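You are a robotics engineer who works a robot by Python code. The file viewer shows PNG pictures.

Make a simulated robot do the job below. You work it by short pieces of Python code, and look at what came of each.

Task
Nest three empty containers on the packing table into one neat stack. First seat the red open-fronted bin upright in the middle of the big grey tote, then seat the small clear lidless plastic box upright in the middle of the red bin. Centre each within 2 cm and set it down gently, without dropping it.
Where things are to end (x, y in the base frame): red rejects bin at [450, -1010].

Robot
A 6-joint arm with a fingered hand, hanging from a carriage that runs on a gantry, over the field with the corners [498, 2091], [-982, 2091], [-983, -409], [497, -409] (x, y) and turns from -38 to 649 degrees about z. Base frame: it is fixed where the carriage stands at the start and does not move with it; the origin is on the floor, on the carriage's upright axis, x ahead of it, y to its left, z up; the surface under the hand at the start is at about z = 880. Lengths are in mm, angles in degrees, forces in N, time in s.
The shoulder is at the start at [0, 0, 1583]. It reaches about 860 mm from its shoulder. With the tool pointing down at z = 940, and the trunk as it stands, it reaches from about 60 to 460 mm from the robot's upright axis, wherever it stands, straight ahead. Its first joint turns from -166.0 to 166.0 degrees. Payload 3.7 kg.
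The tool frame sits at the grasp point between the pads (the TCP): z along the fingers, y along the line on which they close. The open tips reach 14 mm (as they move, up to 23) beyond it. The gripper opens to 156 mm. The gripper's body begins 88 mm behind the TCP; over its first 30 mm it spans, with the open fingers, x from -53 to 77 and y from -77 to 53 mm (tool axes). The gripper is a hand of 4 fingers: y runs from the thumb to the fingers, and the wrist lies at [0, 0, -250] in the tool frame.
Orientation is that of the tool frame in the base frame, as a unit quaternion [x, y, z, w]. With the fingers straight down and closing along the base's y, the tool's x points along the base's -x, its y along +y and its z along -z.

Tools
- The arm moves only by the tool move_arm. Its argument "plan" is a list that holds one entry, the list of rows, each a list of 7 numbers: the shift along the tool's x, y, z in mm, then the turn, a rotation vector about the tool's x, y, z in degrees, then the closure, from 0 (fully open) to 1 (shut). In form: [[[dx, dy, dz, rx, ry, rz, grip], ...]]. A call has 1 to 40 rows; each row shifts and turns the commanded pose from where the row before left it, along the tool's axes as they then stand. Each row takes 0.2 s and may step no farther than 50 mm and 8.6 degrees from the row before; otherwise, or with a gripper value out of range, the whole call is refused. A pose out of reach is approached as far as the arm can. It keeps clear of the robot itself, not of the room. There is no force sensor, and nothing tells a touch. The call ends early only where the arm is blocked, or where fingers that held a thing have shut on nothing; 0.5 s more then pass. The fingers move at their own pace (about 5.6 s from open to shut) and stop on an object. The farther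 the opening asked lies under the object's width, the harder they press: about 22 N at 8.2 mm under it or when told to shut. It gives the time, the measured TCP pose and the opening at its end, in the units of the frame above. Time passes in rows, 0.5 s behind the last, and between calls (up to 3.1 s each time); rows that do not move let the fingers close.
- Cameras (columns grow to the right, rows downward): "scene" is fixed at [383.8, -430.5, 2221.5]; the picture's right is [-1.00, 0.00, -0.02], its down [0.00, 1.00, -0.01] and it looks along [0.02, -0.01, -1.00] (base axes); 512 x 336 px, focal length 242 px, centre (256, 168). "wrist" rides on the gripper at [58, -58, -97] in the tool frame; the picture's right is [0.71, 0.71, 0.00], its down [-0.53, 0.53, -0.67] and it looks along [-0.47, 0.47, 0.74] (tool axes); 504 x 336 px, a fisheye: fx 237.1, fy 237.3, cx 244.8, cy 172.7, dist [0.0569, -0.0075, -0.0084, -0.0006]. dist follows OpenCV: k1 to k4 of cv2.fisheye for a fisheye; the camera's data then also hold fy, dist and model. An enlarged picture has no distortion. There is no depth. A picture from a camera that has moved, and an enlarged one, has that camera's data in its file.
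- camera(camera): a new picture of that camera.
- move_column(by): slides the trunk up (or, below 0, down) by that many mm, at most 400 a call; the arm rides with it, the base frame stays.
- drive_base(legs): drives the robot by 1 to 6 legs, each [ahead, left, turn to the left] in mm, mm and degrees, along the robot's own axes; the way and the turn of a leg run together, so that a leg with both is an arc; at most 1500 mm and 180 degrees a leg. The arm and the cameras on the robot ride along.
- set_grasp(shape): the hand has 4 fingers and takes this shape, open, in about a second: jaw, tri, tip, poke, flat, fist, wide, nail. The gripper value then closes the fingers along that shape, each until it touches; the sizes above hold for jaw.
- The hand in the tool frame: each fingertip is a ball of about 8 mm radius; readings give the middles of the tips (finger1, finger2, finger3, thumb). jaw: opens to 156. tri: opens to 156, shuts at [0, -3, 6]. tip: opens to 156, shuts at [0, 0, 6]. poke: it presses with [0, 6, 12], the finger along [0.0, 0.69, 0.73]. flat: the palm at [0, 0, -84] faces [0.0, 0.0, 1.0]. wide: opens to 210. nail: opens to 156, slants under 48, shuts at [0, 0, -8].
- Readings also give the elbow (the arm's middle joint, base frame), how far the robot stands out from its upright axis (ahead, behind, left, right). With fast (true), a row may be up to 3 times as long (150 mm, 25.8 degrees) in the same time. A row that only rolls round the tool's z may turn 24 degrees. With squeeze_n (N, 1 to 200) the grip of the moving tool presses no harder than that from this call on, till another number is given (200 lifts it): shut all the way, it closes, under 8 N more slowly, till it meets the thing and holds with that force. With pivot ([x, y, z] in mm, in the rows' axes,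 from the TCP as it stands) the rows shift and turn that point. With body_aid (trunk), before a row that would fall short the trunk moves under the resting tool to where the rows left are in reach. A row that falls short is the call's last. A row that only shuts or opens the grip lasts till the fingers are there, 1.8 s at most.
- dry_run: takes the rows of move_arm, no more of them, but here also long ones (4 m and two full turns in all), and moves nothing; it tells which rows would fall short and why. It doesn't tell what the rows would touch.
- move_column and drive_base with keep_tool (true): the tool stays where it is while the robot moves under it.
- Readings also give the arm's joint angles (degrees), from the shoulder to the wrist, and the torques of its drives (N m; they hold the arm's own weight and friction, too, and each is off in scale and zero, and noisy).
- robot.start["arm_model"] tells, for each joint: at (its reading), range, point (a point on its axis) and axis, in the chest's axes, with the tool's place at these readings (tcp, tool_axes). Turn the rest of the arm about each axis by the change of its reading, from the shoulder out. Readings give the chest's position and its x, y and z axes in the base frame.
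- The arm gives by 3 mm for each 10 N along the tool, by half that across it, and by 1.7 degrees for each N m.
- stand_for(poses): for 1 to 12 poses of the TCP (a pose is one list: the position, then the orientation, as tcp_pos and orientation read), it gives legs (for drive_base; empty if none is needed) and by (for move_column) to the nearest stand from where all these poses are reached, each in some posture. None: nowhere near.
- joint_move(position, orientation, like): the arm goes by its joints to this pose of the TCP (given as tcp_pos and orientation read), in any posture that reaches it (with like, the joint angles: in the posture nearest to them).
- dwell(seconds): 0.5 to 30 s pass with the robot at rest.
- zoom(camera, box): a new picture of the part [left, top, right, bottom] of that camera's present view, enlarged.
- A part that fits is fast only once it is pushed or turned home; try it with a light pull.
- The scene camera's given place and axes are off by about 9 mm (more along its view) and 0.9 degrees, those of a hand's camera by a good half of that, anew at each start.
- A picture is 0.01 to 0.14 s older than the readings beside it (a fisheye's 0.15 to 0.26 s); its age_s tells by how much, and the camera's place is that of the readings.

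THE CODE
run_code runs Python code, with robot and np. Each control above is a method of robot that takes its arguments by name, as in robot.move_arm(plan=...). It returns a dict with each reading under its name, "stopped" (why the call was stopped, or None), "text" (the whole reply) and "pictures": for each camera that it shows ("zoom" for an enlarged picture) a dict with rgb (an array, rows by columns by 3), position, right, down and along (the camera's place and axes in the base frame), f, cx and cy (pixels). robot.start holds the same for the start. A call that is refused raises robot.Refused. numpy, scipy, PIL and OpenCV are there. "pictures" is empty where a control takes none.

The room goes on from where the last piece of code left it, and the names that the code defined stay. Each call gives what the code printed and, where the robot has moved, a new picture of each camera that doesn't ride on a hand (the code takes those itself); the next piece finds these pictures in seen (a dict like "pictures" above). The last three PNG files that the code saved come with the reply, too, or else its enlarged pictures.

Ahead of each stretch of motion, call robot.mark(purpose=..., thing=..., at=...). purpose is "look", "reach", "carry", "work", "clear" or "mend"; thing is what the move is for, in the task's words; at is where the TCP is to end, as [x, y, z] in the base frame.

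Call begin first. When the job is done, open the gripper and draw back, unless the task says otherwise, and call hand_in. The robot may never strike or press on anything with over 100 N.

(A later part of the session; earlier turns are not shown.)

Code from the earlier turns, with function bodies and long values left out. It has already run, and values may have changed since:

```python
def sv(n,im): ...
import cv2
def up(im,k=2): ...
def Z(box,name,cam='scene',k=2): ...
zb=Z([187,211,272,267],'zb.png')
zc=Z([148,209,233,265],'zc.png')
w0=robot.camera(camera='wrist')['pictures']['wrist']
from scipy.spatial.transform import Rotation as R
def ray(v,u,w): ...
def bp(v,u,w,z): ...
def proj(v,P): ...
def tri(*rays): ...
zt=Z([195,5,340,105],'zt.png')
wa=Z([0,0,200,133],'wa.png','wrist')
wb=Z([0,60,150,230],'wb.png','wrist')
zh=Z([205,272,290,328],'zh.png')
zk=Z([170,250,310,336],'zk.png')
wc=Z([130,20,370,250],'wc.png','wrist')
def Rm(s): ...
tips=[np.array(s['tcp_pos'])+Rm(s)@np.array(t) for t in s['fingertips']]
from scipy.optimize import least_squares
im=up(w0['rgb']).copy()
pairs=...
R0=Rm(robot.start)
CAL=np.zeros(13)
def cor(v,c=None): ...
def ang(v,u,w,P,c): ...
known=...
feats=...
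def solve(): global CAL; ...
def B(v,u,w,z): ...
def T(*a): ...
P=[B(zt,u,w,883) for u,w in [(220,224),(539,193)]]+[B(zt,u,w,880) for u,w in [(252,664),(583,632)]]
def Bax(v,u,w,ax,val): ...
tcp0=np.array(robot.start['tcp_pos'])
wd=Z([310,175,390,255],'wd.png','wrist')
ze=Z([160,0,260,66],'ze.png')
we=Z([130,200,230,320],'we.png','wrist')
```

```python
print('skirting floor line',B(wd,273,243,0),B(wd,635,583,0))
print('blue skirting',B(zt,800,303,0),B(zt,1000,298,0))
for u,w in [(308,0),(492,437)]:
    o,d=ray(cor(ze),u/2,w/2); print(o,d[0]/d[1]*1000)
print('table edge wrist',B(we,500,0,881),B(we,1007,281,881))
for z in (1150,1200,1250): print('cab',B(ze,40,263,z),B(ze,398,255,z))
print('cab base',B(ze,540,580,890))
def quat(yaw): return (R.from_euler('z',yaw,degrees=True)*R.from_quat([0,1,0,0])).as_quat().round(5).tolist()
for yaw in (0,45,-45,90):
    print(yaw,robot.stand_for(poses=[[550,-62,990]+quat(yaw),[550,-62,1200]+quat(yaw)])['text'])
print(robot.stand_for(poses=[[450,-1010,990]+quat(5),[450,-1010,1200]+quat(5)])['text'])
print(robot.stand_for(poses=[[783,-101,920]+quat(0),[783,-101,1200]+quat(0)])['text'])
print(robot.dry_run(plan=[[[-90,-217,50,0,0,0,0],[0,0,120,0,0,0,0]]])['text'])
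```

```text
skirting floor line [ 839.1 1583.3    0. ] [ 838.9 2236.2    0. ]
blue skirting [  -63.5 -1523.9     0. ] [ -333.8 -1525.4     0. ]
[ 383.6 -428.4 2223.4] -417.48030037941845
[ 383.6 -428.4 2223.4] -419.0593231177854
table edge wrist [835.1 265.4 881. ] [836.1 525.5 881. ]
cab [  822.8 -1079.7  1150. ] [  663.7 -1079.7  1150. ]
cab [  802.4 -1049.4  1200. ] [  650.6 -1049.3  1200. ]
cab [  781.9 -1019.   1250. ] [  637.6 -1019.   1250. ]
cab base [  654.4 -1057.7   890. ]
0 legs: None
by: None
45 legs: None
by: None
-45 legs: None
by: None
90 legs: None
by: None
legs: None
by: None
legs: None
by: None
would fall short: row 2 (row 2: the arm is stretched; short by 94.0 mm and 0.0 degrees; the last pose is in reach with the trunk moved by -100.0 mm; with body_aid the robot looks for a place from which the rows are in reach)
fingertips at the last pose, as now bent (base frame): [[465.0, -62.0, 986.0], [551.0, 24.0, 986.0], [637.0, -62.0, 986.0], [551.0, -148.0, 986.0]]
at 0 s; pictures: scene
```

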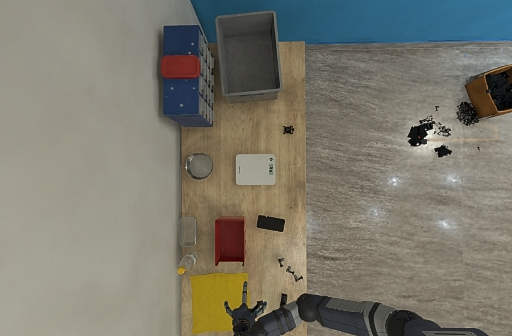

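```python
from scipy.spatial.transform import Slerp
AM=robot.start['arm_model']; J=[0,1,3,4,5,6]
def fk(q):
    p=np.array(AM['tcp'],float); Rr=np.array(AM['tool_axes'],float).T
    for j in J[::-1]:
        a=np.array(AM['axis'][j]);a=a/np.linalg.norm(a); Q=R.from_rotvec(a*np.radians(q[j]-AM['at'][j])).as_matrix(); c=np.array(AM['point'][j])
        p=c+Q@(p-c); Rr=Q@Rr
    return p,Rr
def ik(p,Rt,chest,q0):
    def f(x):
        q=np.zeros(7);q[J]=x; pp,Rr=fk(q); return np.r_[pp+chest-p,300*R.from_matrix(Rr@Rt.T).as_rotvec(),0.003*(x-np.array(q0)[J])]
    so=least_squares(f,np.array(q0)[J]); q=np.zeros(7); q[J]=so.x; return q,np.linalg.norm(so.fun[:6])
def ori(dyaw=0,tilt=10,yaw=-90):
    return (R.from_euler('z',dyaw,degrees=True)*R.from_euler('x',-tilt,degrees=True)*R.from_euler('z',yaw,degrees=True)*R.from_quat([0,1,0,0])).as_matrix()
with np.printoptions(precision=3): print(ori())
def rows_from(s,poses):
    p=np.array(s['tcp_pos'],float); Rr=Rm(s); out=[]
    for P,Q,g in poses:
        out.append([*map(float,Rr.T@(P-p)),*map(float,np.degrees(R.from_matrix(Rr.T@Q).as_rotvec())),float(g)]); p,Rr=np.array(P,float),Q
    return out
def ease(n): 
    t=np.arange(1,n+1)/n; return t*t*(3-2*t)
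def sim(poses,chest,q,every=1):
    for i,(P,Q,g) in enumerate(poses):
        q,e=ik(P,Q,np.array(chest,float),q)
        if i%every==0 or i==len(poses)-1: print(i,np.array(P),q,round(e,1))
    return q
S=robot.start
p0=np.array(S['tcp_pos']); p1=np.array([551,-66,1168.])
path1=[(p0+(p1-p0)*t,ori(0,10*t**2,-90*t),0.16*t) for t in ease(17)]
q=sim(path1,S['chest position'],S['joint angles'],2)
print(np.abs(np.array(rows_from(S,path1))).max(0))
print(robot.dry_run(plan=[rows_from(S,path1)])['text'])
ch=[0,0,1407]
sim([(np.array(P,float),ori(d),0) for P,d in [([551,-66,992],0),([551,-66,1030],0),([551,-66,1050],0),([540,-200,1075],1),([480,-340,1110],2),([350,-500,1160],4),([190,-605,1195],5)]],ch,q)
```

```text
[[-0.     1.     0.   ]
 [ 0.985  0.    -0.174]
 [-0.174 -0.    -0.985]]
0 [ 461.7  153.1 1161.7] [ -18.4   36.8    0.    78.    -0.  -114.9  -70.7] 0.0
2 [ 468.2  137.1 1162.1] [ -16.4   37.1    0.    77.6   -0.2 -114.7  -66.1] 0.0
4 [ 479.6  109.1 1162.9] [ -12.9   37.9    0.    76.2   -1.  -114.2  -57.4] 0.0
6 [ 494.1   73.6 1164. ] [  -8.7   39.5    0.    73.4   -3.4 -113.2  -44.9] 0.0
8 [ 509.9   34.9 1165.1] [  -4.3   41.9    0.    69.    -8.2 -111.3  -29.2] 0.0
10 [ 525.2   -2.8 1166.2] [   0.    45.1    0.    62.8  -16.2 -108.6  -10.4] 0.0
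12 [ 538.4  -35.  1167.1] [   4.1   49.5    0.    54.2  -29.7 -105.    12.1] 0.0
14 [ 547.5  -57.5 1167.8] [   7.6   53.9    0.    46.   -46.4 -102.    34.7] 6.0
16 [ 551.  -66. 1168.] [   8.3   53.9    0.    46.4  -47.5 -102.2   38.3] 10.6
[19.7 13.9  1.3  0.6  1.1  7.9  0.2]
would fall short: row 15, 16 (row 15: the arm can't take that pose from this posture; short by 7.0 mm and 2.0 degrees; another posture of the arm reaches the last pose; with body_aid the robot looks for a place from which the rows are in reach)
fingertips at the last pose, as now bent (base frame): [[551.0, 17.0, 1148.0], [638.0, -67.0, 1163.0], [552.0, -152.0, 1178.0], [466.0, -67.0, 1163.0]]
0 [551. -66. 992.] [   8.4   53.8    0.    46.4  -47.6 -102.3   38.3] 10.2
1 [ 551.  -66. 1030.] [   9.1   63.     0.    33.9  -62.  -101.2   52.3] 0.0
2 [ 551.  -66. 1050.] [   9.5   67.9    0.    27.4  -70.1 -100.5   60.2] 0.0
3 [ 540. -200. 1075.] [  22.9   69.8    0.    28.7  -64.3 -100.2   39.6] 0.0
4 [ 480. -340. 1110.] [ 38.8  75.3   0.   24.2 -68.9 -98.1  27.5] 0.0
5 [ 350. -500. 1160.] [ 59.3  82.4   0.   18.9 -62.5 -95.1  -1.3] 0.0
6 [ 190. -605. 1195.] [ 76.4  87.4   0.   14.2 -41.7 -92.2 -39.8] 0.0
at 0 s; pictures: scene
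```

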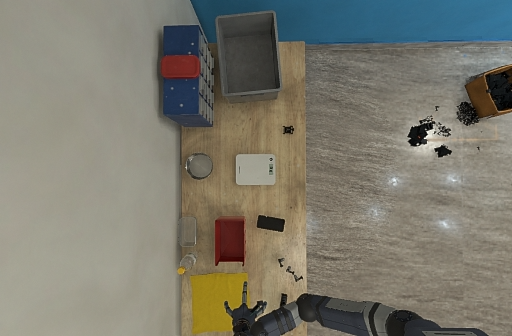

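```python
q0=np.array(S['joint angles'])
for st in ([70,-120],[90,-100]):
  print(st)
  for z in (1160,1145,1130,1115,1100,1085):
    q,e=ik(np.array([551,-66,z],float),ori(),np.array([*st,1583.]),np.array([-8,35,0,78,-20,-110,25.])); print(z,q,round(e,1))
for st in ([270,-409],[290,-409],[497,-400]):
  print(st)
  for dz in (60,40,20,0,-20,-40,-60):
    q,e=ik(np.array([450,-1014,1000.]),ori(4.8),np.array([*st,1246.-dz]),np.array([72,75,0,45,-5,-108,-70.])); print(dz,q,round(e,1))
```

```text
[70, -120]
1160 [  -8.1   38.1    0.    74.9  -22.9 -116.2   29. ] 0.0
1145 [  -7.8   37.6    0.    72.5  -25.5 -113.6   31.5] 0.0
1130 [  -7.3   37.4    0.    69.7  -29.  -110.8   34.8] 0.0
1115 [  -6.6   37.6    0.    66.1  -34.3 -107.8   39.7] 0.0
1100 [  -5.5   39.     0.    60.3  -44.4 -104.3   49.1] 0.0
1085 [  -4.1   40.3    0.    55.5  -55.9 -101.4   59.5] 6.3
[90, -100]
1160 [  -6.4   33.8    0.    82.9  -20.6 -119.5   24.6] 0.0
1145 [  -6.1   33.1    0.    80.9  -22.5 -116.9   26.5] 0.0
1130 [  -5.8   32.6    0.    78.5  -25.  -114.2   28.8] 0.0
1115 [  -5.3   32.3    0.    75.8  -28.3 -111.4   31.9] 0.0
1100 [  -4.7   32.4    0.    72.5  -33.  -108.5   36.3] 0.0
1085 [  -3.7   33.2    0.    68.   -40.7 -105.4   43.4] 0.0
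[270, -409]
60 [  73.3   78.     0.    40.7   -6.3 -109.1  -72.4] 0.0
40 [  73.4   75.5    0.    42.1   -6.7 -107.9  -72. ] 0.0
20 [  73.5   73.2    0.    42.8   -7.2 -106.4  -71.5] 0.0
0 [  73.6   71.2    0.    43.    -8.  -104.6  -70.8] 0.0
-20 [  73.7   69.4    0.    42.6   -9.3 -102.4  -69.6] 0.0
-40 [ 74.   68.    0.   41.5 -11.3 -99.9 -67.8] 0.0
-60 [ 74.5  67.1   0.   39.3 -15.8 -96.8 -63.8] 0.0
[290, -409]
60 [  75.    76.2    0.    45.1   -4.8 -111.5  -75.5] 0.0
40 [  75.1   73.7    0.    46.3   -5.1 -110.2  -75.3] 0.0
20 [  75.1   71.4    0.    46.9   -5.5 -108.6  -74.9] 0.0
0 [  75.2   69.4    0.    47.2   -6.  -106.8  -74.4] 0.0
-20 [  75.3   67.6    0.    46.9   -6.8 -104.7  -73.7] 0.0
-40 [  75.4   65.9    0.    46.1   -8.  -102.3  -72.6] 0.0
-60 [ 75.7  64.6   0.   44.7  -9.9 -99.6 -70.8] 0.0
[497, -400]
60 [  94.6   73.5    0.    51.6    3.8 -115.2 -102.7] 0.0
40 [  94.6   71.     0.    52.6    4.  -113.8 -102.9] 0.0
20 [  94.5   68.8    0.    53.2    4.3 -112.1 -103.2] 0.0
0 [  94.5   66.7    0.    53.4    4.6 -110.3 -103.5] 0.0
-20 [  94.4   64.8    0.    53.2    5.1 -108.1 -104. ] 0.0
-40 [  94.3   63.1    0.    52.5    5.8 -105.8 -104.6] 0.0
-60 [  94.2   61.5    0.    51.5    6.8 -103.2 -105.5] 0.0
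at 0 s; pictures: none, as the robot has not moved
```

```python
def show(s):
    print({k:s.get(k) for k in ('stopped','t','tcp_pos','orientation','gripper_width','fingertips','joint angles','joint torques','robot x, y, heading','chest position','stands out')})
def W(name=None,box=None):
    r=robot.camera(camera='wrist') if box is None else robot.zoom(camera='wrist',box=box)
    v=r['pictures']['wrist' if box is None else 'zoom']; v['Rt']=Rm(S)
    if name: sv(name,up(v['rgb']))
    return v
robot.mark(purpose='reach',thing='red open-fronted bin',at=[551,-66,992])
S=robot.set_grasp(shape='wide'); show(S)
S=robot.drive_base(legs=[[80,-110,0]]); show(S)
p0=np.array(S['tcp_pos']); p1=np.array([551,-66,1105.])
path1=[(p0+(p1-p0)*t,ori(0,10*t,-90*t),0.15*t) for t in ease(17)]
q=sim(path1,S['chest position'],S['joint angles'],4)
d=robot.dry_run(plan=[rows_from(S,path1)])['text']; print(d)
if 'would fall short: row' not in d:
    S=robot.move_arm(plan=[rows_from(S,path1)]); show(S)
w1=W('w1.png')
```

```text
{'stopped': None, 't': 0.9, 'tcp_pos': [460.8, 155.3, 1161.6], 'orientation': [0.0, 1.0, 0.0, 0.001], 'gripper_width': 209.8, 'fingertips': [[113.5, 0.6, -10.9], [-0.5, 113.4, -11.0], [-113.2, -0.5, -10.7], [-0.4, -112.8, -12.7]], 'joint angles': [-18.6, 36.7, 0.0, 78.5, 0.0, -115.2, -71.4], 'joint torques': [-0.31, 20.99, 0.19, 4.82, -0.08, -0.02, 0.01], 'robot x, y, heading': [0.3, 1.6, -0.2], 'chest position': [-0.7, -0.6, 1582.8], 'stands out': [586.0, 94.0, 279.0, 94.0]}
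{'stopped': None, 't': 2.4, 'tcp_pos': [539.9, 43.1, 1162.5], 'orientation': [0.0, 1.0, 0.0, 0.001], 'gripper_width': 207.5, 'fingertips': [[113.5, 0.6, -10.9], [-0.5, 113.4, -11.0], [-113.2, -0.5, -10.7], [-0.2, -111.8, -13.0]], 'joint angles': [-18.6, 36.7, 0.0, 78.5, 0.0, -115.2, -71.5], 'joint torques': [-0.59, 20.03, -0.08, 4.87, -0.15, -0.13, 0.05], 'robot x, y, heading': [78.0, -110.4, 0.1], 'chest position': [79.3, -110.8, 1581.1], 'stands out': [586.0, 94.0, 280.0, 94.0]}
0 [ 540.    42.  1161.9] [ -18.4   36.6    0.    78.9   -0.2 -115.5  -70.5] 0.0
4 [ 542.2   20.3 1150.5] [ -16.1   35.7    0.    78.    -4.9 -114.4  -50.7] 0.0
8 [ 545.9  -16.3 1131.2] [ -12.1   34.7    0.    75.7  -14.3 -112.1  -15.6] 0.0
12 [ 549.4  -50.7 1113.1] [  -7.8   34.6    0.    71.7  -26.5 -109.4   20.4] 0.0
16 [ 551.  -66. 1105.] [  -5.7   35.2    0.    69.   -33.9 -108.1   38.4] 0.0
every row is in reach
fingertips at the last pose, as now bent (base frame): [[551.0, 48.0, 1096.0], [664.0, -63.0, 1116.0], [551.0, -175.0, 1135.0], [439.0, -63.0, 1118.0]]
{'stopped': None, 't': 6.2, 'tcp_pos': [551.3, -64.8, 1104.2], 'orientation': [0.703, 0.706, -0.06, 0.061], 'gripper_width': 177.3, 'fingertips': [[95.1, 0.3, 1.7], [0.6, 94.9, -0.2], [-95.4, -0.6, 0.2], [0.1, -95.7, -0.2]], 'joint angles': [-5.8, 35.3, 0.0, 68.2, -34.9, -107.4, 39.3], 'joint torques': [-0.59, 20.47, -0.86, 5.0, 0.21, -0.21, -0.05], 'robot x, y, heading': [78.2, -110.8, 0.1], 'chest position': [79.5, -111.2, 1581.1], 'stands out': [577.0, 94.0, 151.0, 94.0]}
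at 6 s; pictures: scene, w1.png
```

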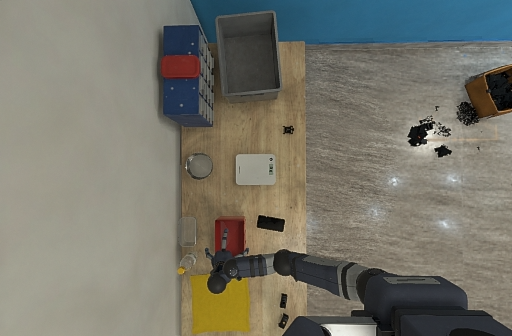

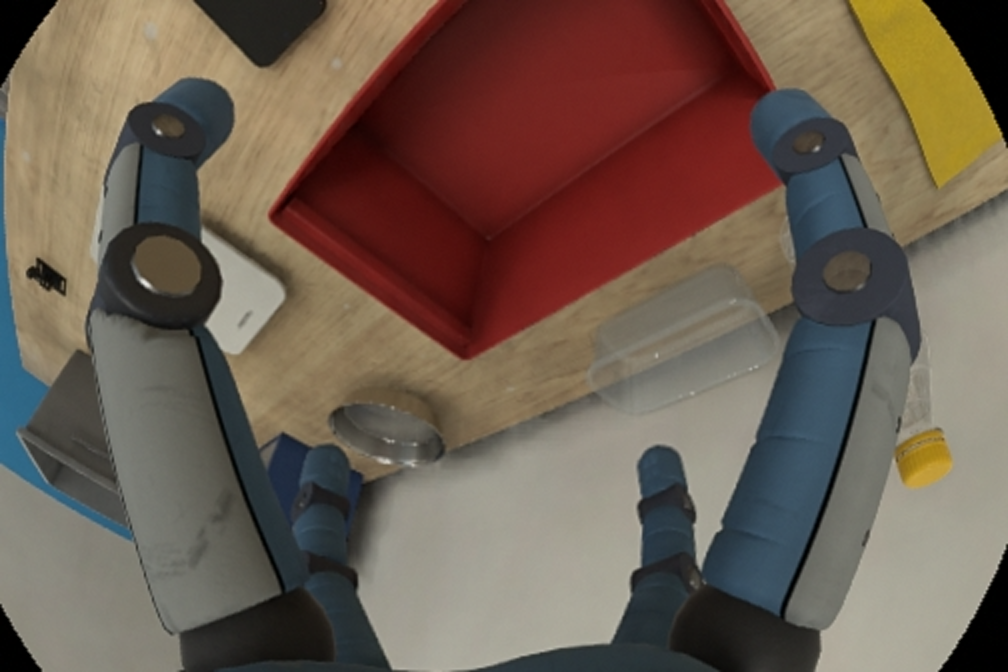

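```python
w1a=W('w1a.png',[110,10,300,200]); w1b=W('w1b.png',[285,115,400,225]); w1c=W('w1c.png',[0,165,100,275])
```

```text
at 6 s; pictures: w1a.png, w1b.png, w1c.png
```

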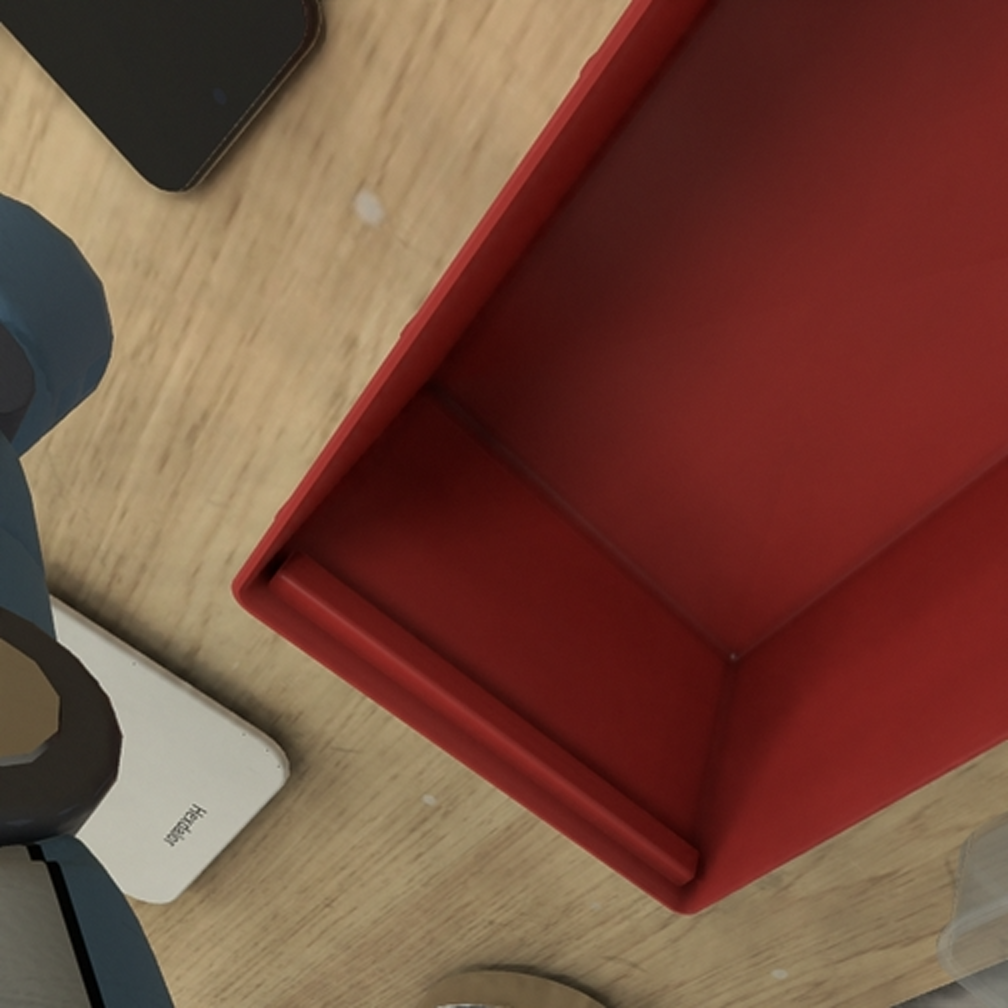

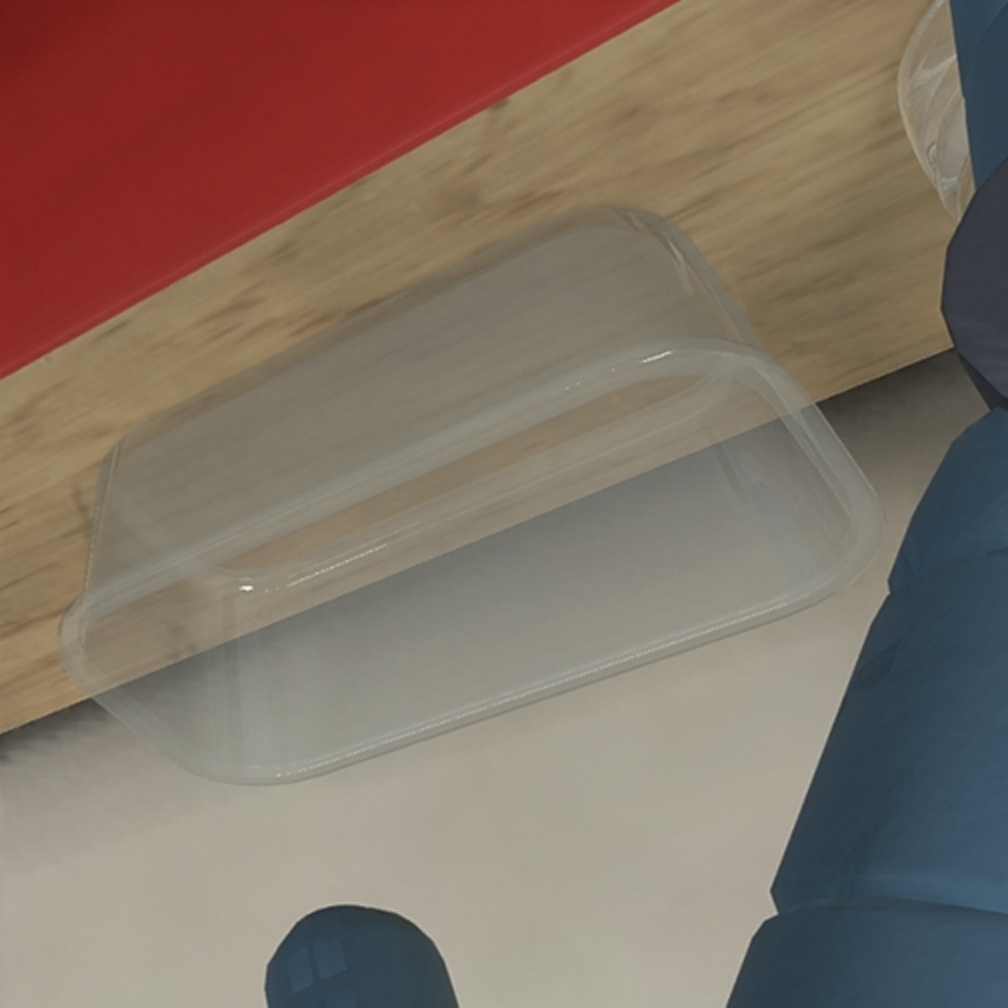

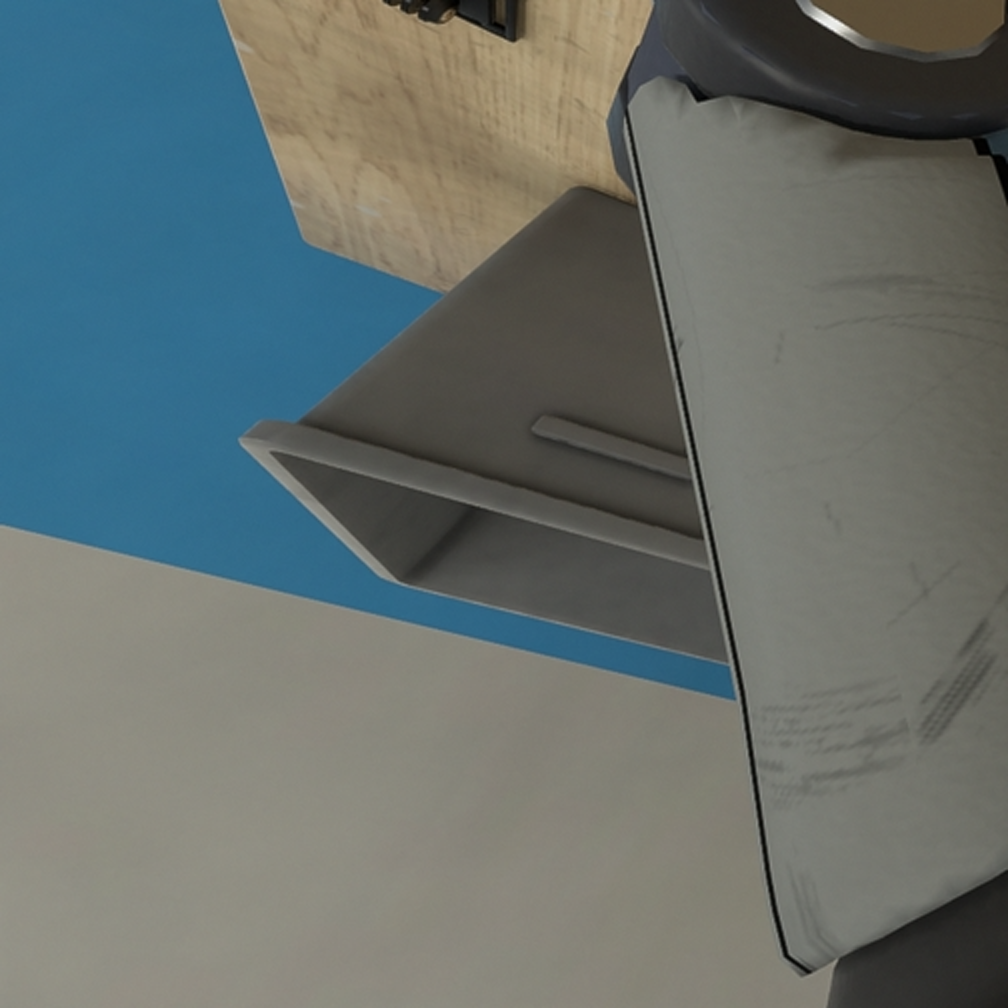

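```python
feats[3][0].append((w1a,369,207))
feats[5][0].append((w1a,698,853))
feats[1][0].append((w1,939,187))
feats+= [([(zb,627,49),(w1a,430,800)],0)] if 0 else []
print(B(zb,627,49,881),B(w1a,430,800,881),B(w1a,779,974,881))
feats+=[([(zb,689,110),(w1a,233,592)],None),([(zb,341,110),(w1a,686,913),(wa,32,490)],None),
([(w1a,734,657),(wa,419,545)],None),
([(zt,595,559),(w1c,271,451)],None),([(zt,550,53),(w1c,400,578)],None),([(zt,762,245),(w1c,305,241)],0),([(zt,710,392),(w1c,368,211)],0)]
print(solve())
for z in (1000,1005):
    print(z,[B(zb,u,w,z) for u,w in [(338,108),(691,108),(338,661),(691,664)]])
    print([B(w1a,u,w,z) for u,w in [(632,0),(340,430),(1007,740),(800,853),(460,757)]])
for z in (1050,):
    P=[B(zt,u,w,z) for u,w in [(160,78),(562,34),(614,576),(207,616)]]
    print(z,P,np.mean(P,0))
for z in (935,940,945):
    print(z,[B(zc,u,w,z) for u,w in [(378,270),(583,270),(480,94),(480,458)]])
    print([B(w1b,u,w,z) for u,w in [(560,700),(390,455),(125,726),(835,430)]])
```

```text
[ 514.2 -179.5  881. ] [ 586.8 -339.2  881. ] [ 780.4 -299.5  881. ]
[-1.3   1.93  8.9   0.05 -0.44 -0.23  1.77 -3.03 -1.07  0.29 -0.17 -0.21
  0.7 ] 10.089638713300397
[4.07 4.36 5.41 0.18 0.18 0.16 0.58 0.71 0.74 0.11 0.11 0.17 2.25]
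[[  471.    135.1   882.8]
 [  793.3   156.4   883. ]
 [  779.2   479.4   882.7]
 [  446.9  -147.6   880.8]
 [  489.3    52.6  1005.4]
 [  619.5  -170.    987.7]
 [  771.9    42.3  1093.2]
 [  479.3  -179.5  1003.1]
 [  625.2  -179.3  1003.4]
 [  616.1  -169.    891.7]
 [  299.1  -828.5  1058.4]
 [  328.8 -1199.3  1054.2]
 [  146.4 -1148.6   880.5]
 [  190.1 -1026.8   880.6]]
1000 [array([ 627.4, -179.3, 1000. ]), array([ 477.4, -179.6, 1000. ]), array([ 627.9,   54.1, 1000. ]), array([ 478.3,   54.4, 1000. ])]
[array([ 478.2,  -32.8, 1000. ]), array([ 478.7, -126.3, 1000. ]), array([ 629.7,  -69.2, 1000. ]), array([ 628.8, -135.9, 1000. ]), array([ 544.9, -183.8, 1000. ])]
1005 [array([ 626.4, -180.4, 1005. ]), array([ 477. , -180.6, 1005. ]), array([ 626.9,   52.2, 1005. ]), array([ 477.9,   52.4, 1005. ])]
[array([ 478.5,  -31.6, 1005. ]), array([ 479. , -122.7, 1005. ]), array([ 626. ,  -67.1, 1005. ]), array([ 625.1, -132. , 1005. ]), array([ 543.4, -178.6, 1005. ])]
1050 [array([  614.6, -1190.2,  1050. ]), array([  320. , -1215.9,  1050. ]), array([ 284.4, -818.7, 1050. ]), array([ 581. , -793.5, 1050. ])] [  450.  -1004.6  1050. ]
935 [array([ 833.3, -104.2,  935. ]), array([ 740.8, -104.4,  935. ]), array([ 787.1, -182.9,  935. ]), array([787.3, -20.4, 935. ])]
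[array([ 837.7, -100.4,  935. ]), array([742.2, -90.4, 935. ]), array([ 790.3, -187.3,  935. ]), array([785.2, -23.1, 935. ])]
940 [array([ 831.6, -105.4,  940. ]), array([ 739.4, -105.7,  940. ]), array([ 785.6, -183.9,  940. ]), array([785.7, -22. , 940. ])]
[array([830.9, -98.2, 940. ]), array([737.3, -88.4, 940. ]), array([ 784.4, -183.4,  940. ]), array([779.4, -22.4, 940. ])]
945 [array([ 829.9, -106.7,  945. ]), array([ 738. , -106.9,  945. ]), array([ 784. , -184.8,  945. ]), array([784.2, -23.6, 945. ])]
[array([824., -96., 945.]), array([732.3, -86.4, 945. ]), array([ 778.5, -179.4,  945. ]), array([773.6, -21.7, 945. ])]
at 6 s; pictures: none, as the robot has not moved
```

```python
S=robot.move_column(by=-107); show(S)
p0=np.array(S['tcp_pos']); p1=np.array([552,-74,994.])
path=[(p0+(p1-p0)*t,ori(),g) for t,g in zip(ease(3),(0.18,0.215,0.25))]+[(p1,ori(),0.40)]*2
S=robot.move_arm(plan=[rows_from(S,path)],squeeze_n=20); show(S); print(S['text'])
w2=W('w2.png'); zz=Z([187,211,300,300],'z.png')
```

```text
{'stopped': None, 't': 8.1, 'tcp_pos': [551.8, -64.4, 998.1], 'orientation': [0.704, 0.706, -0.059, 0.061], 'gripper_width': 176.9, 'fingertips': [[97.3, 0.5, 0.0], [-0.4, 96.6, 0.1], [-96.9, 0.2, 0.4], [0.0, -97.6, -1.6]], 'joint angles': [-5.8, 35.3, 0.0, 68.3, -34.7, -107.4, 39.2], 'joint torques': [-0.29, 19.79, -0.43, 4.58, -0.11, -0.18, -0.06], 'robot x, y, heading': [78.2, -110.8, 0.1], 'chest position': [79.5, -112.0, 1477.0], 'stands out': [579.0, 94.0, 153.0, 94.0]}
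{'stopped': None, 't': 10.6, 'tcp_pos': [550.5, -75.1, 992.7], 'orientation': [0.704, 0.704, -0.064, 0.061], 'gripper_width': 125.8, 'fingertips': [[71.3, 0.5, 5.9], [0.1, 70.9, 7.1], [-71.3, 0.3, 7.6], [0.9, -70.7, 5.9]], 'joint angles': [-4.4, 35.6, 0.0, 66.7, -37.5, -106.7, 40.8], 'joint torques': [-0.96, 20.77, -0.15, 4.47, 0.05, -0.16, -0.05], 'robot x, y, heading': [78.2, -110.8, 0.1], 'chest position': [79.4, -112.0, 1477.1], 'stands out': [558.0, 94.0, 140.0, 94.0]}
t: 10.6
tcp_pos: [550.5, -75.1, 992.7]
orientation: [0.704, 0.704, -0.064, 0.061]
gripper_width: 125.8
shape: wide
fingertips: [[71.3, 0.5, 5.9], [0.1, 70.9, 7.1], [-71.3, 0.3, 7.6], [0.9, -70.7, 5.9]]
joint angles: [-4.4, 35.6, 0.0, 66.7, -37.5, -106.7, 40.8]
joint torques: [-0.96, 20.77, -0.15, 4.47, 0.05, -0.16, -0.05]
elbow: [305.4, -94.4, 1219.7]
joints allow a turn about the tool's z of: [130.0, -210.0]
trunk travel left (down, up): [-542.0, 137.0]
robot x, y, heading: [78.2, -110.8, 0.1]
stands out: [558.0, 94.0, 140.0, 94.0]
chest position: [79.4, -112.0, 1477.1]
chest axes: [[1.0, 0.0, 0.0], [0.0, 1.0, 0.0], [0.0, 0.0, 1.0]]
z.png {'f': 915.1, 'cx': 303.2, 'cy': -162.3} (336, 512, 3)
at 11 s; pictures: scene, w2.png, z.png
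```

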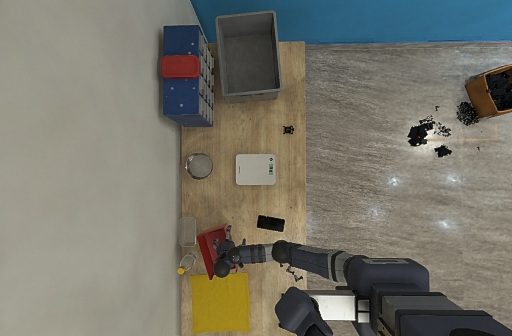

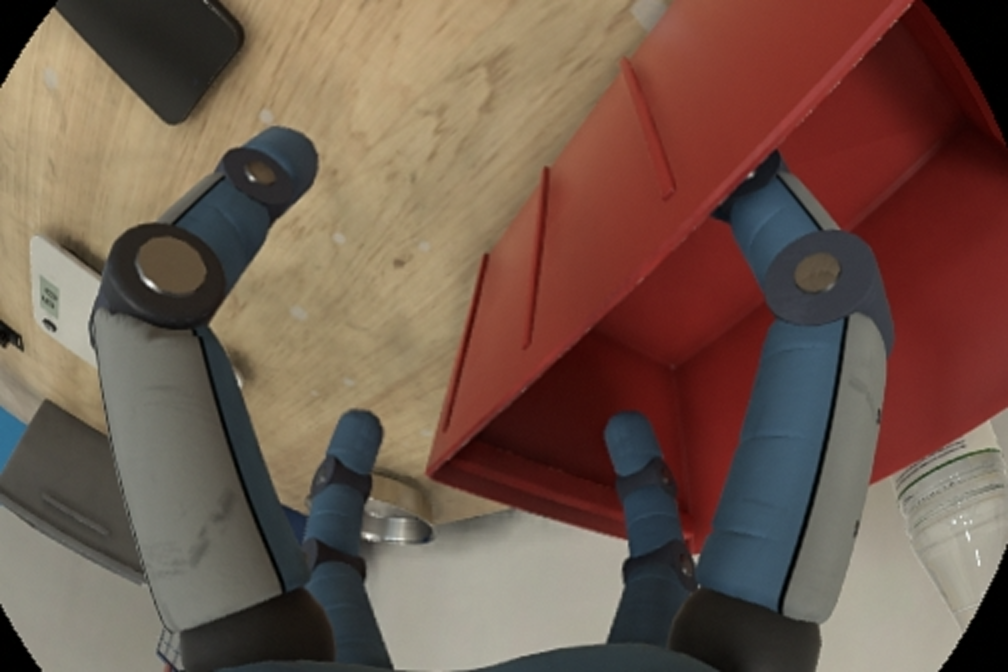

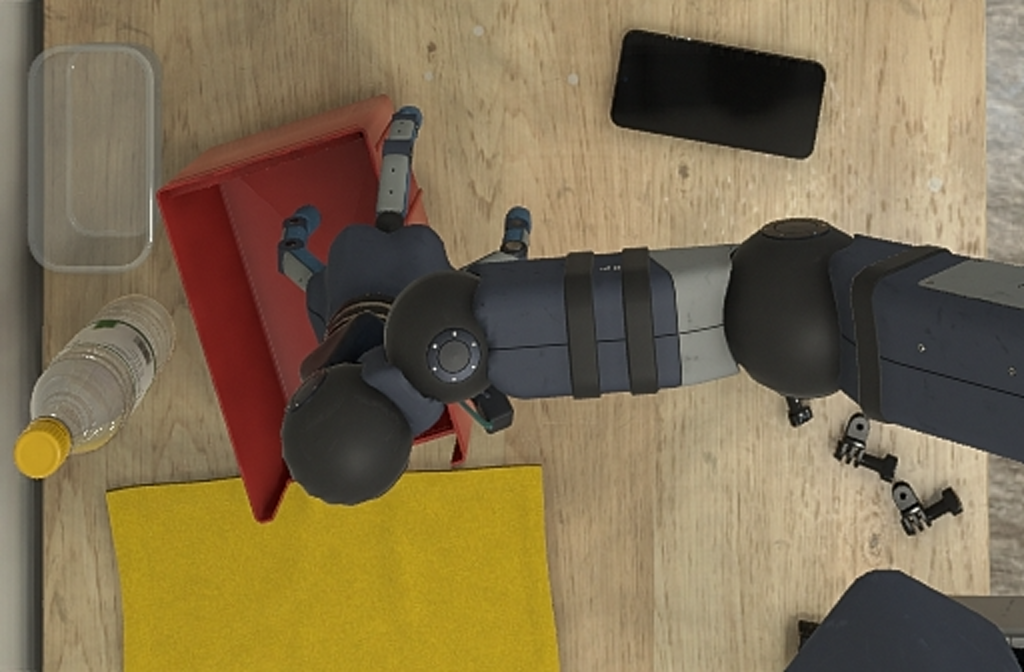

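```python
z3=Z([170,218,268,282],'z3.png')
w3=W('w3.png'); w3a=W('w3a.png',[200,100,400,290])
```

```text
z3.png {'f': 1266.3, 'cx': 449.3, 'cy': -260.4} (336, 512, 3)
at 11 s; pictures: z3.png, w3.png, w3a.png
```

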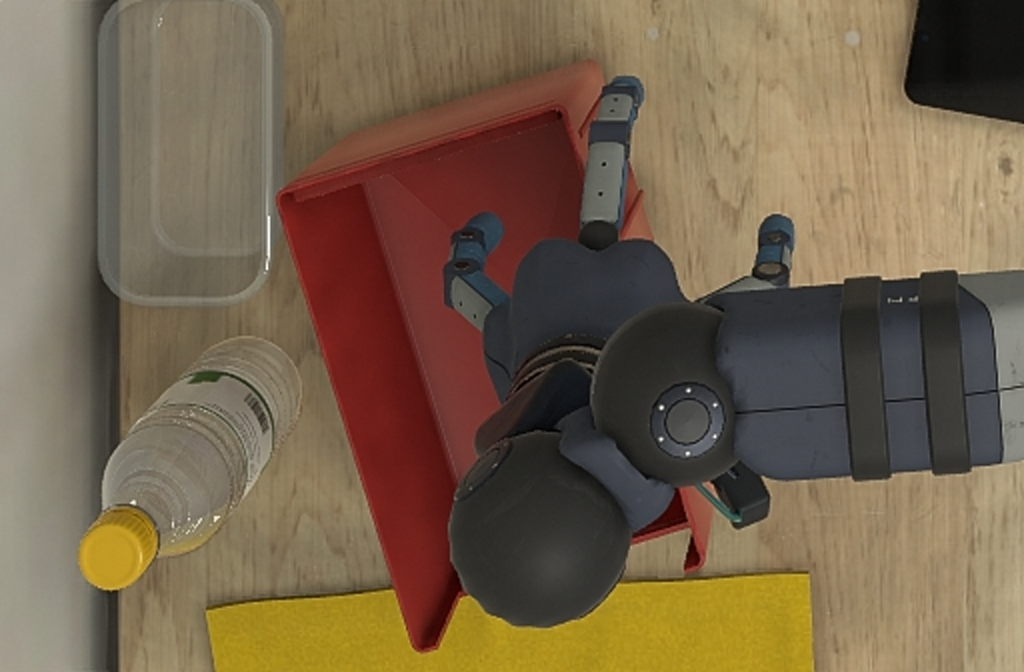

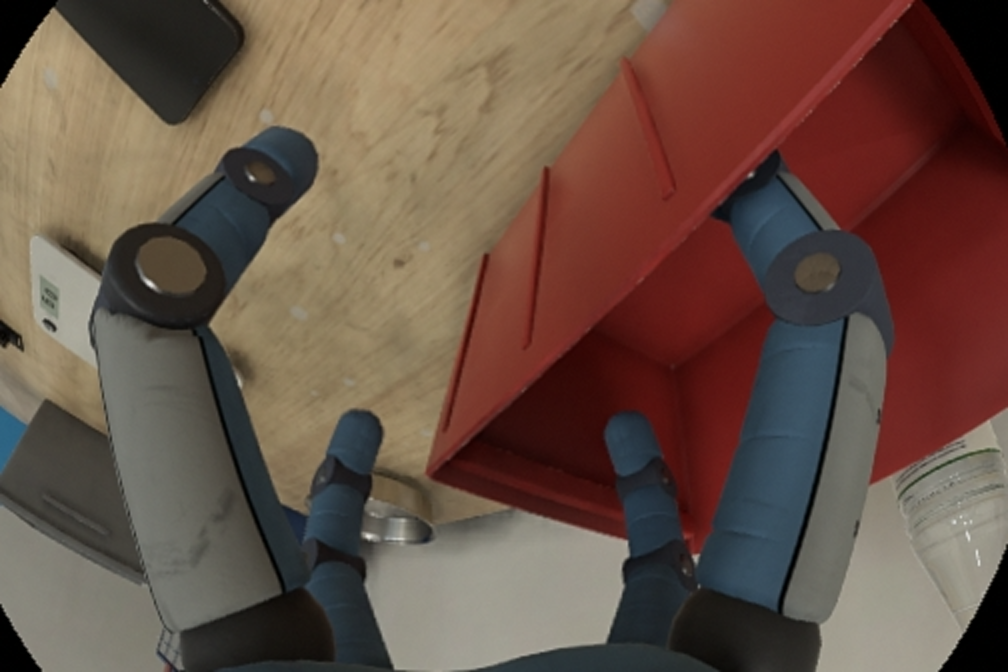

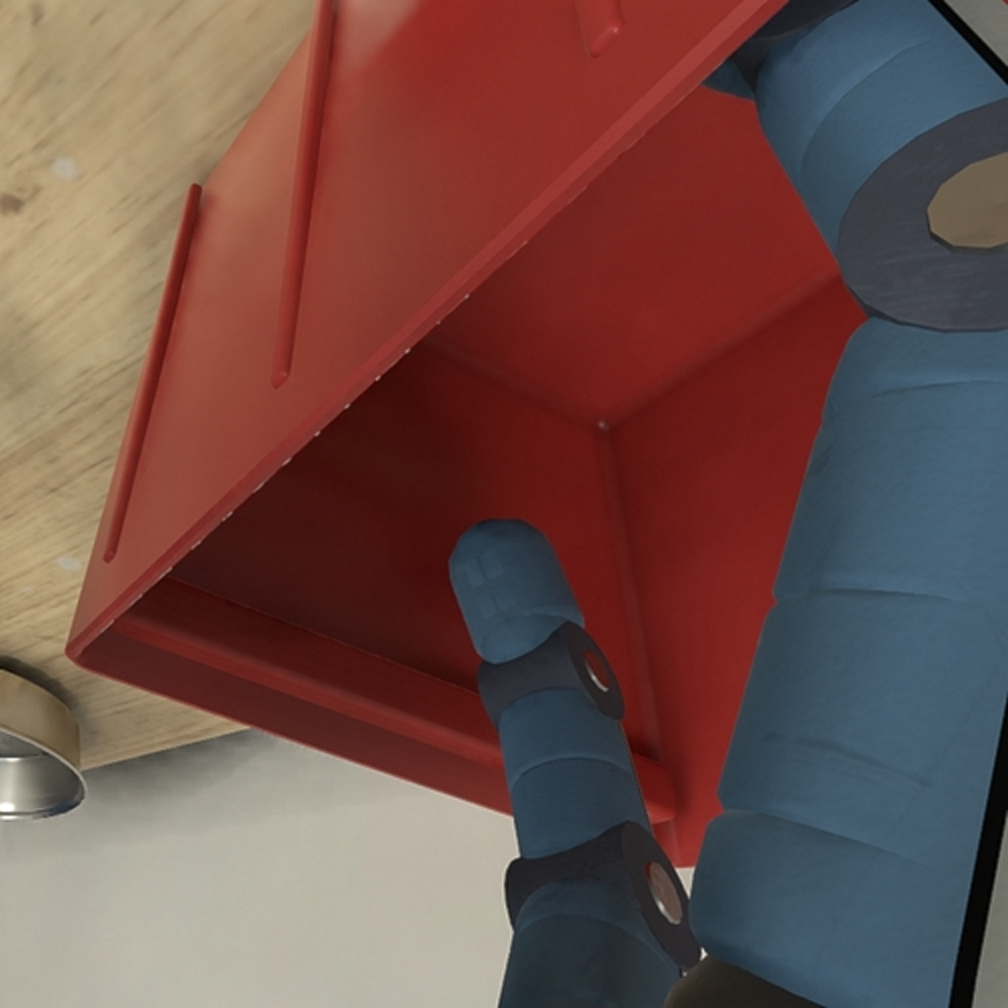

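```python
print('rim corner',T((z3,566,104),(w3a,67,655)))
print('rim',[B(z3,u,w,1004.5) for u,w in [(567,101),(275,194),(415,654),(706,568)]])
print('base',[B(z3,u,w,880.5) for u,w in [(598,57),(345,135)]])
print('rim wrist',[B(w3a,u,w,1004.5) for u,w in [(67,655),(400,355),(790,0),(500,812),(680,867)]],[B(w3,u,w,1004.5) for u,w in [(875,484),(1000,416)]])
print('rib feet',[B(w3,u,w,882) for u,w in [(485,254),(547,167),(626,58)]])
print('rib feet before',[B(wa,u,w,882) for u,w in [(488,196),(658,379),(790,520),(896,634)]])
print('cap',B(z3,113,555,1093),B(zk,78,198,1093))
print('box',B(z3,97,150,940),B(z3,185,307,940))
tcp=np.array(S['tcp_pos']);Rt=Rm(S)
def toolplane(v,u,w,ax,val):
    o,d=ray(cor(v),u/2,w/2); o=Rt.T@(o-tcp); d=Rt.T@d; return o+d*(val-o[ax])/d[ax]
print('thumb dist',toolplane(w3,259,173,0,9),'mid',toolplane(w3,171,267,0,9),'tip',toolplane(w3,287,157,0,0))
print([tcp+Rt@np.array(t) for t in S['fingertips']])
tcp=np.array([551.3,-64.8,1104.2]);Rt=w1['Rt']
print('at 177: thumb dist',toolplane(w1,168,126,0,9),'mid',toolplane(w1,166,265,0,9))
```

```text
rim corner (array([ 581. , -140.5, 1005.3]), [1.3, 1.3])
rim [array([ 579.4, -142.4, 1004.5]), array([ 722.1,  -97. , 1004.5]), array([ 654.1,  124.8, 1004.5]), array([ 512.6,   82.3, 1004.5])]
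base [array([ 582.7, -136.9,  880.5]), array([718.6, -95. , 880.5])]
rim wrist [array([ 583.5, -142. , 1004.5]), array([ 555.5,  -47.8, 1004.5]), array([ 541.5,   -1.4, 1004.5]), array([ 680.3, -115.2, 1004.5]), array([ 724. ,  -98.2, 1004.5])] [array([ 697.5,   -1.8, 1004.5]), array([ 683.1,   54.3, 1004.5])]
rib feet [array([ 579.5, -129.9,  882. ]), array([562. , -71.6, 882. ]), array([544.3, -13.8, 882. ])]
rib feet before [array([ 479.7, -164.2,  882. ]), array([ 479.6, -104.8,  882. ]), array([479.3, -45.7, 882. ]), array([479.2,  13.5, 882. ])]
cap [ 771.4   41.6 1093. ] [ 772.1   42.8 1093. ]
box [ 831.9 -101.7  940. ] [786.4 -21.7 940. ]
thumb dist [  9.  -70.1 -20.2] mid [  9.  -69.9 -51.9] tip [  0.  -70.    7.1]
[array([550.9,  -6. , 974.3]), array([621.4, -76.3, 985.4]), array([ 550.8, -146.6,  997.8]), array([479.8, -75.2, 987. ])]
at 177: thumb dist [  9.  -90.7 -21.1] mid [  9.  -72.5 -48.4]
at 11 s; pictures: none, as the robot has not moved
```

```python
def go(path,check=True,**kw):
    global S
    rows=rows_from(S,path)
    if check:
        d=robot.dry_run(plan=[rows])['text']
        if 'every row is in reach' not in d:
            print(d); sim(path,S['chest position'],S['joint angles']); raise RuntimeError('short')
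    S=robot.move_arm(plan=[rows],**kw); show(S)
robot.mark(purpose='mend',thing='red open-fronted bin',at=[620,-17,994])
p0=np.array(S['tcp_pos'])
path=[(p0+np.array(d),ori(a),g) for d,a,g in [([2,0,5],0,.4),([3,0,17],0,.4),([5,0,32],1,.38),([10,2,46],3,.34),([18,6,54],7,.30),([26,10,56],12,.26),([31,13,56],15.5,.22),([33,14,56],16.8,.18)]]
sim(path,S['chest position'],S['joint angles'])
go(path)
tgt=np.array([620.4,-17.6]); d=tgt-np.array(S['tcp_pos'][:2])
S=robot.drive_base(legs=[[float(d[0]+8),float(d[1]),0]]); show(S)
w4=W('w4.png'); w4a=W('w4a.png',[90,30,300,230]); z4=Z([170,218,268,282],'z4.png')
```

```text
0 [552.5 -75.1 997.7] [  -4.5   35.3    0.    68.   -35.8 -107.2   39.2] 0.0
1 [ 553.5  -75.1 1009.7] [  -5.1   35.3    0.    70.6  -31.3 -109.5   35. ] 0.0
2 [ 555.5  -75.1 1024.7] [  -5.6   35.6    0.    73.2  -27.6 -111.9   30.5] 0.0
3 [ 560.5  -73.1 1038.7] [  -6.    36.7    0.    74.2  -25.7 -113.5   26.9] 0.0
4 [ 568.5  -69.1 1046.7] [  -6.4   38.1    0.    73.3  -25.9 -113.4   23.4] 0.0
5 [ 576.5  -65.1 1048.7] [  -6.5   39.3    0.    71.6  -27.3 -112.1   20. ] 0.0
6 [ 581.5  -62.1 1048.7] [  -6.6   39.9    0.    70.3  -28.5 -111.    17.9] 0.0
7 [ 583.5  -61.1 1048.7] [  -6.6   40.2    0.    69.8  -29.1 -110.6   17.1] 0.0
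{'stopped': None, 't': 12.7, 'tcp_pos': [585.1, -61.4, 1049.5], 'orientation': [0.594, 0.8, -0.053, 0.068], 'gripper_width': 157.3, 'fingertips': [[90.3, 0.5, 4.6], [0.3, 90.0, 4.3], [-89.6, -0.4, 3.3], [-0.3, -90.1, 4.5]], 'joint angles': [-6.5, 40.8, 0.0, 69.0, -28.8, -110.6, 16.9], 'joint torques': [-0.52, 21.6, -0.27, 4.64, 0.25, -0.09, -0.03], 'robot x, y, heading': [78.2, -110.8, 0.1], 'chest position': [79.3, -112.0, 1477.1], 'stands out': [604.0, 94.0, 148.0, 94.0]}
{'stopped': None, 't': 13.9, 'tcp_pos': [626.2, -15.8, 1049.3], 'orientation': [0.596, 0.799, -0.053, 0.067], 'gripper_width': 170.5, 'fingertips': [[94.0, -0.2, 1.7], [-0.4, 95.3, 0.8], [-93.8, -0.2, 1.5], [-0.2, -94.7, 2.7]], 'joint angles': [-6.7, 40.8, 0.0, 68.9, -28.8, -110.6, 17.2], 'joint torques': [-0.92, 21.57, 0.04, 4.91, 0.15, -0.14, -0.14], 'robot x, y, heading': [123.2, -64.6, -0.1], 'chest position': [120.5, -66.5, 1476.6], 'stands out': [608.0, 94.0, 152.0, 94.0]}
z4.png {'f': 1266.3, 'cx': 449.3, 'cy': -260.4} (336, 512, 3)
at 14 s; pictures: scene, w4.png, w4a.png, z4.png
```

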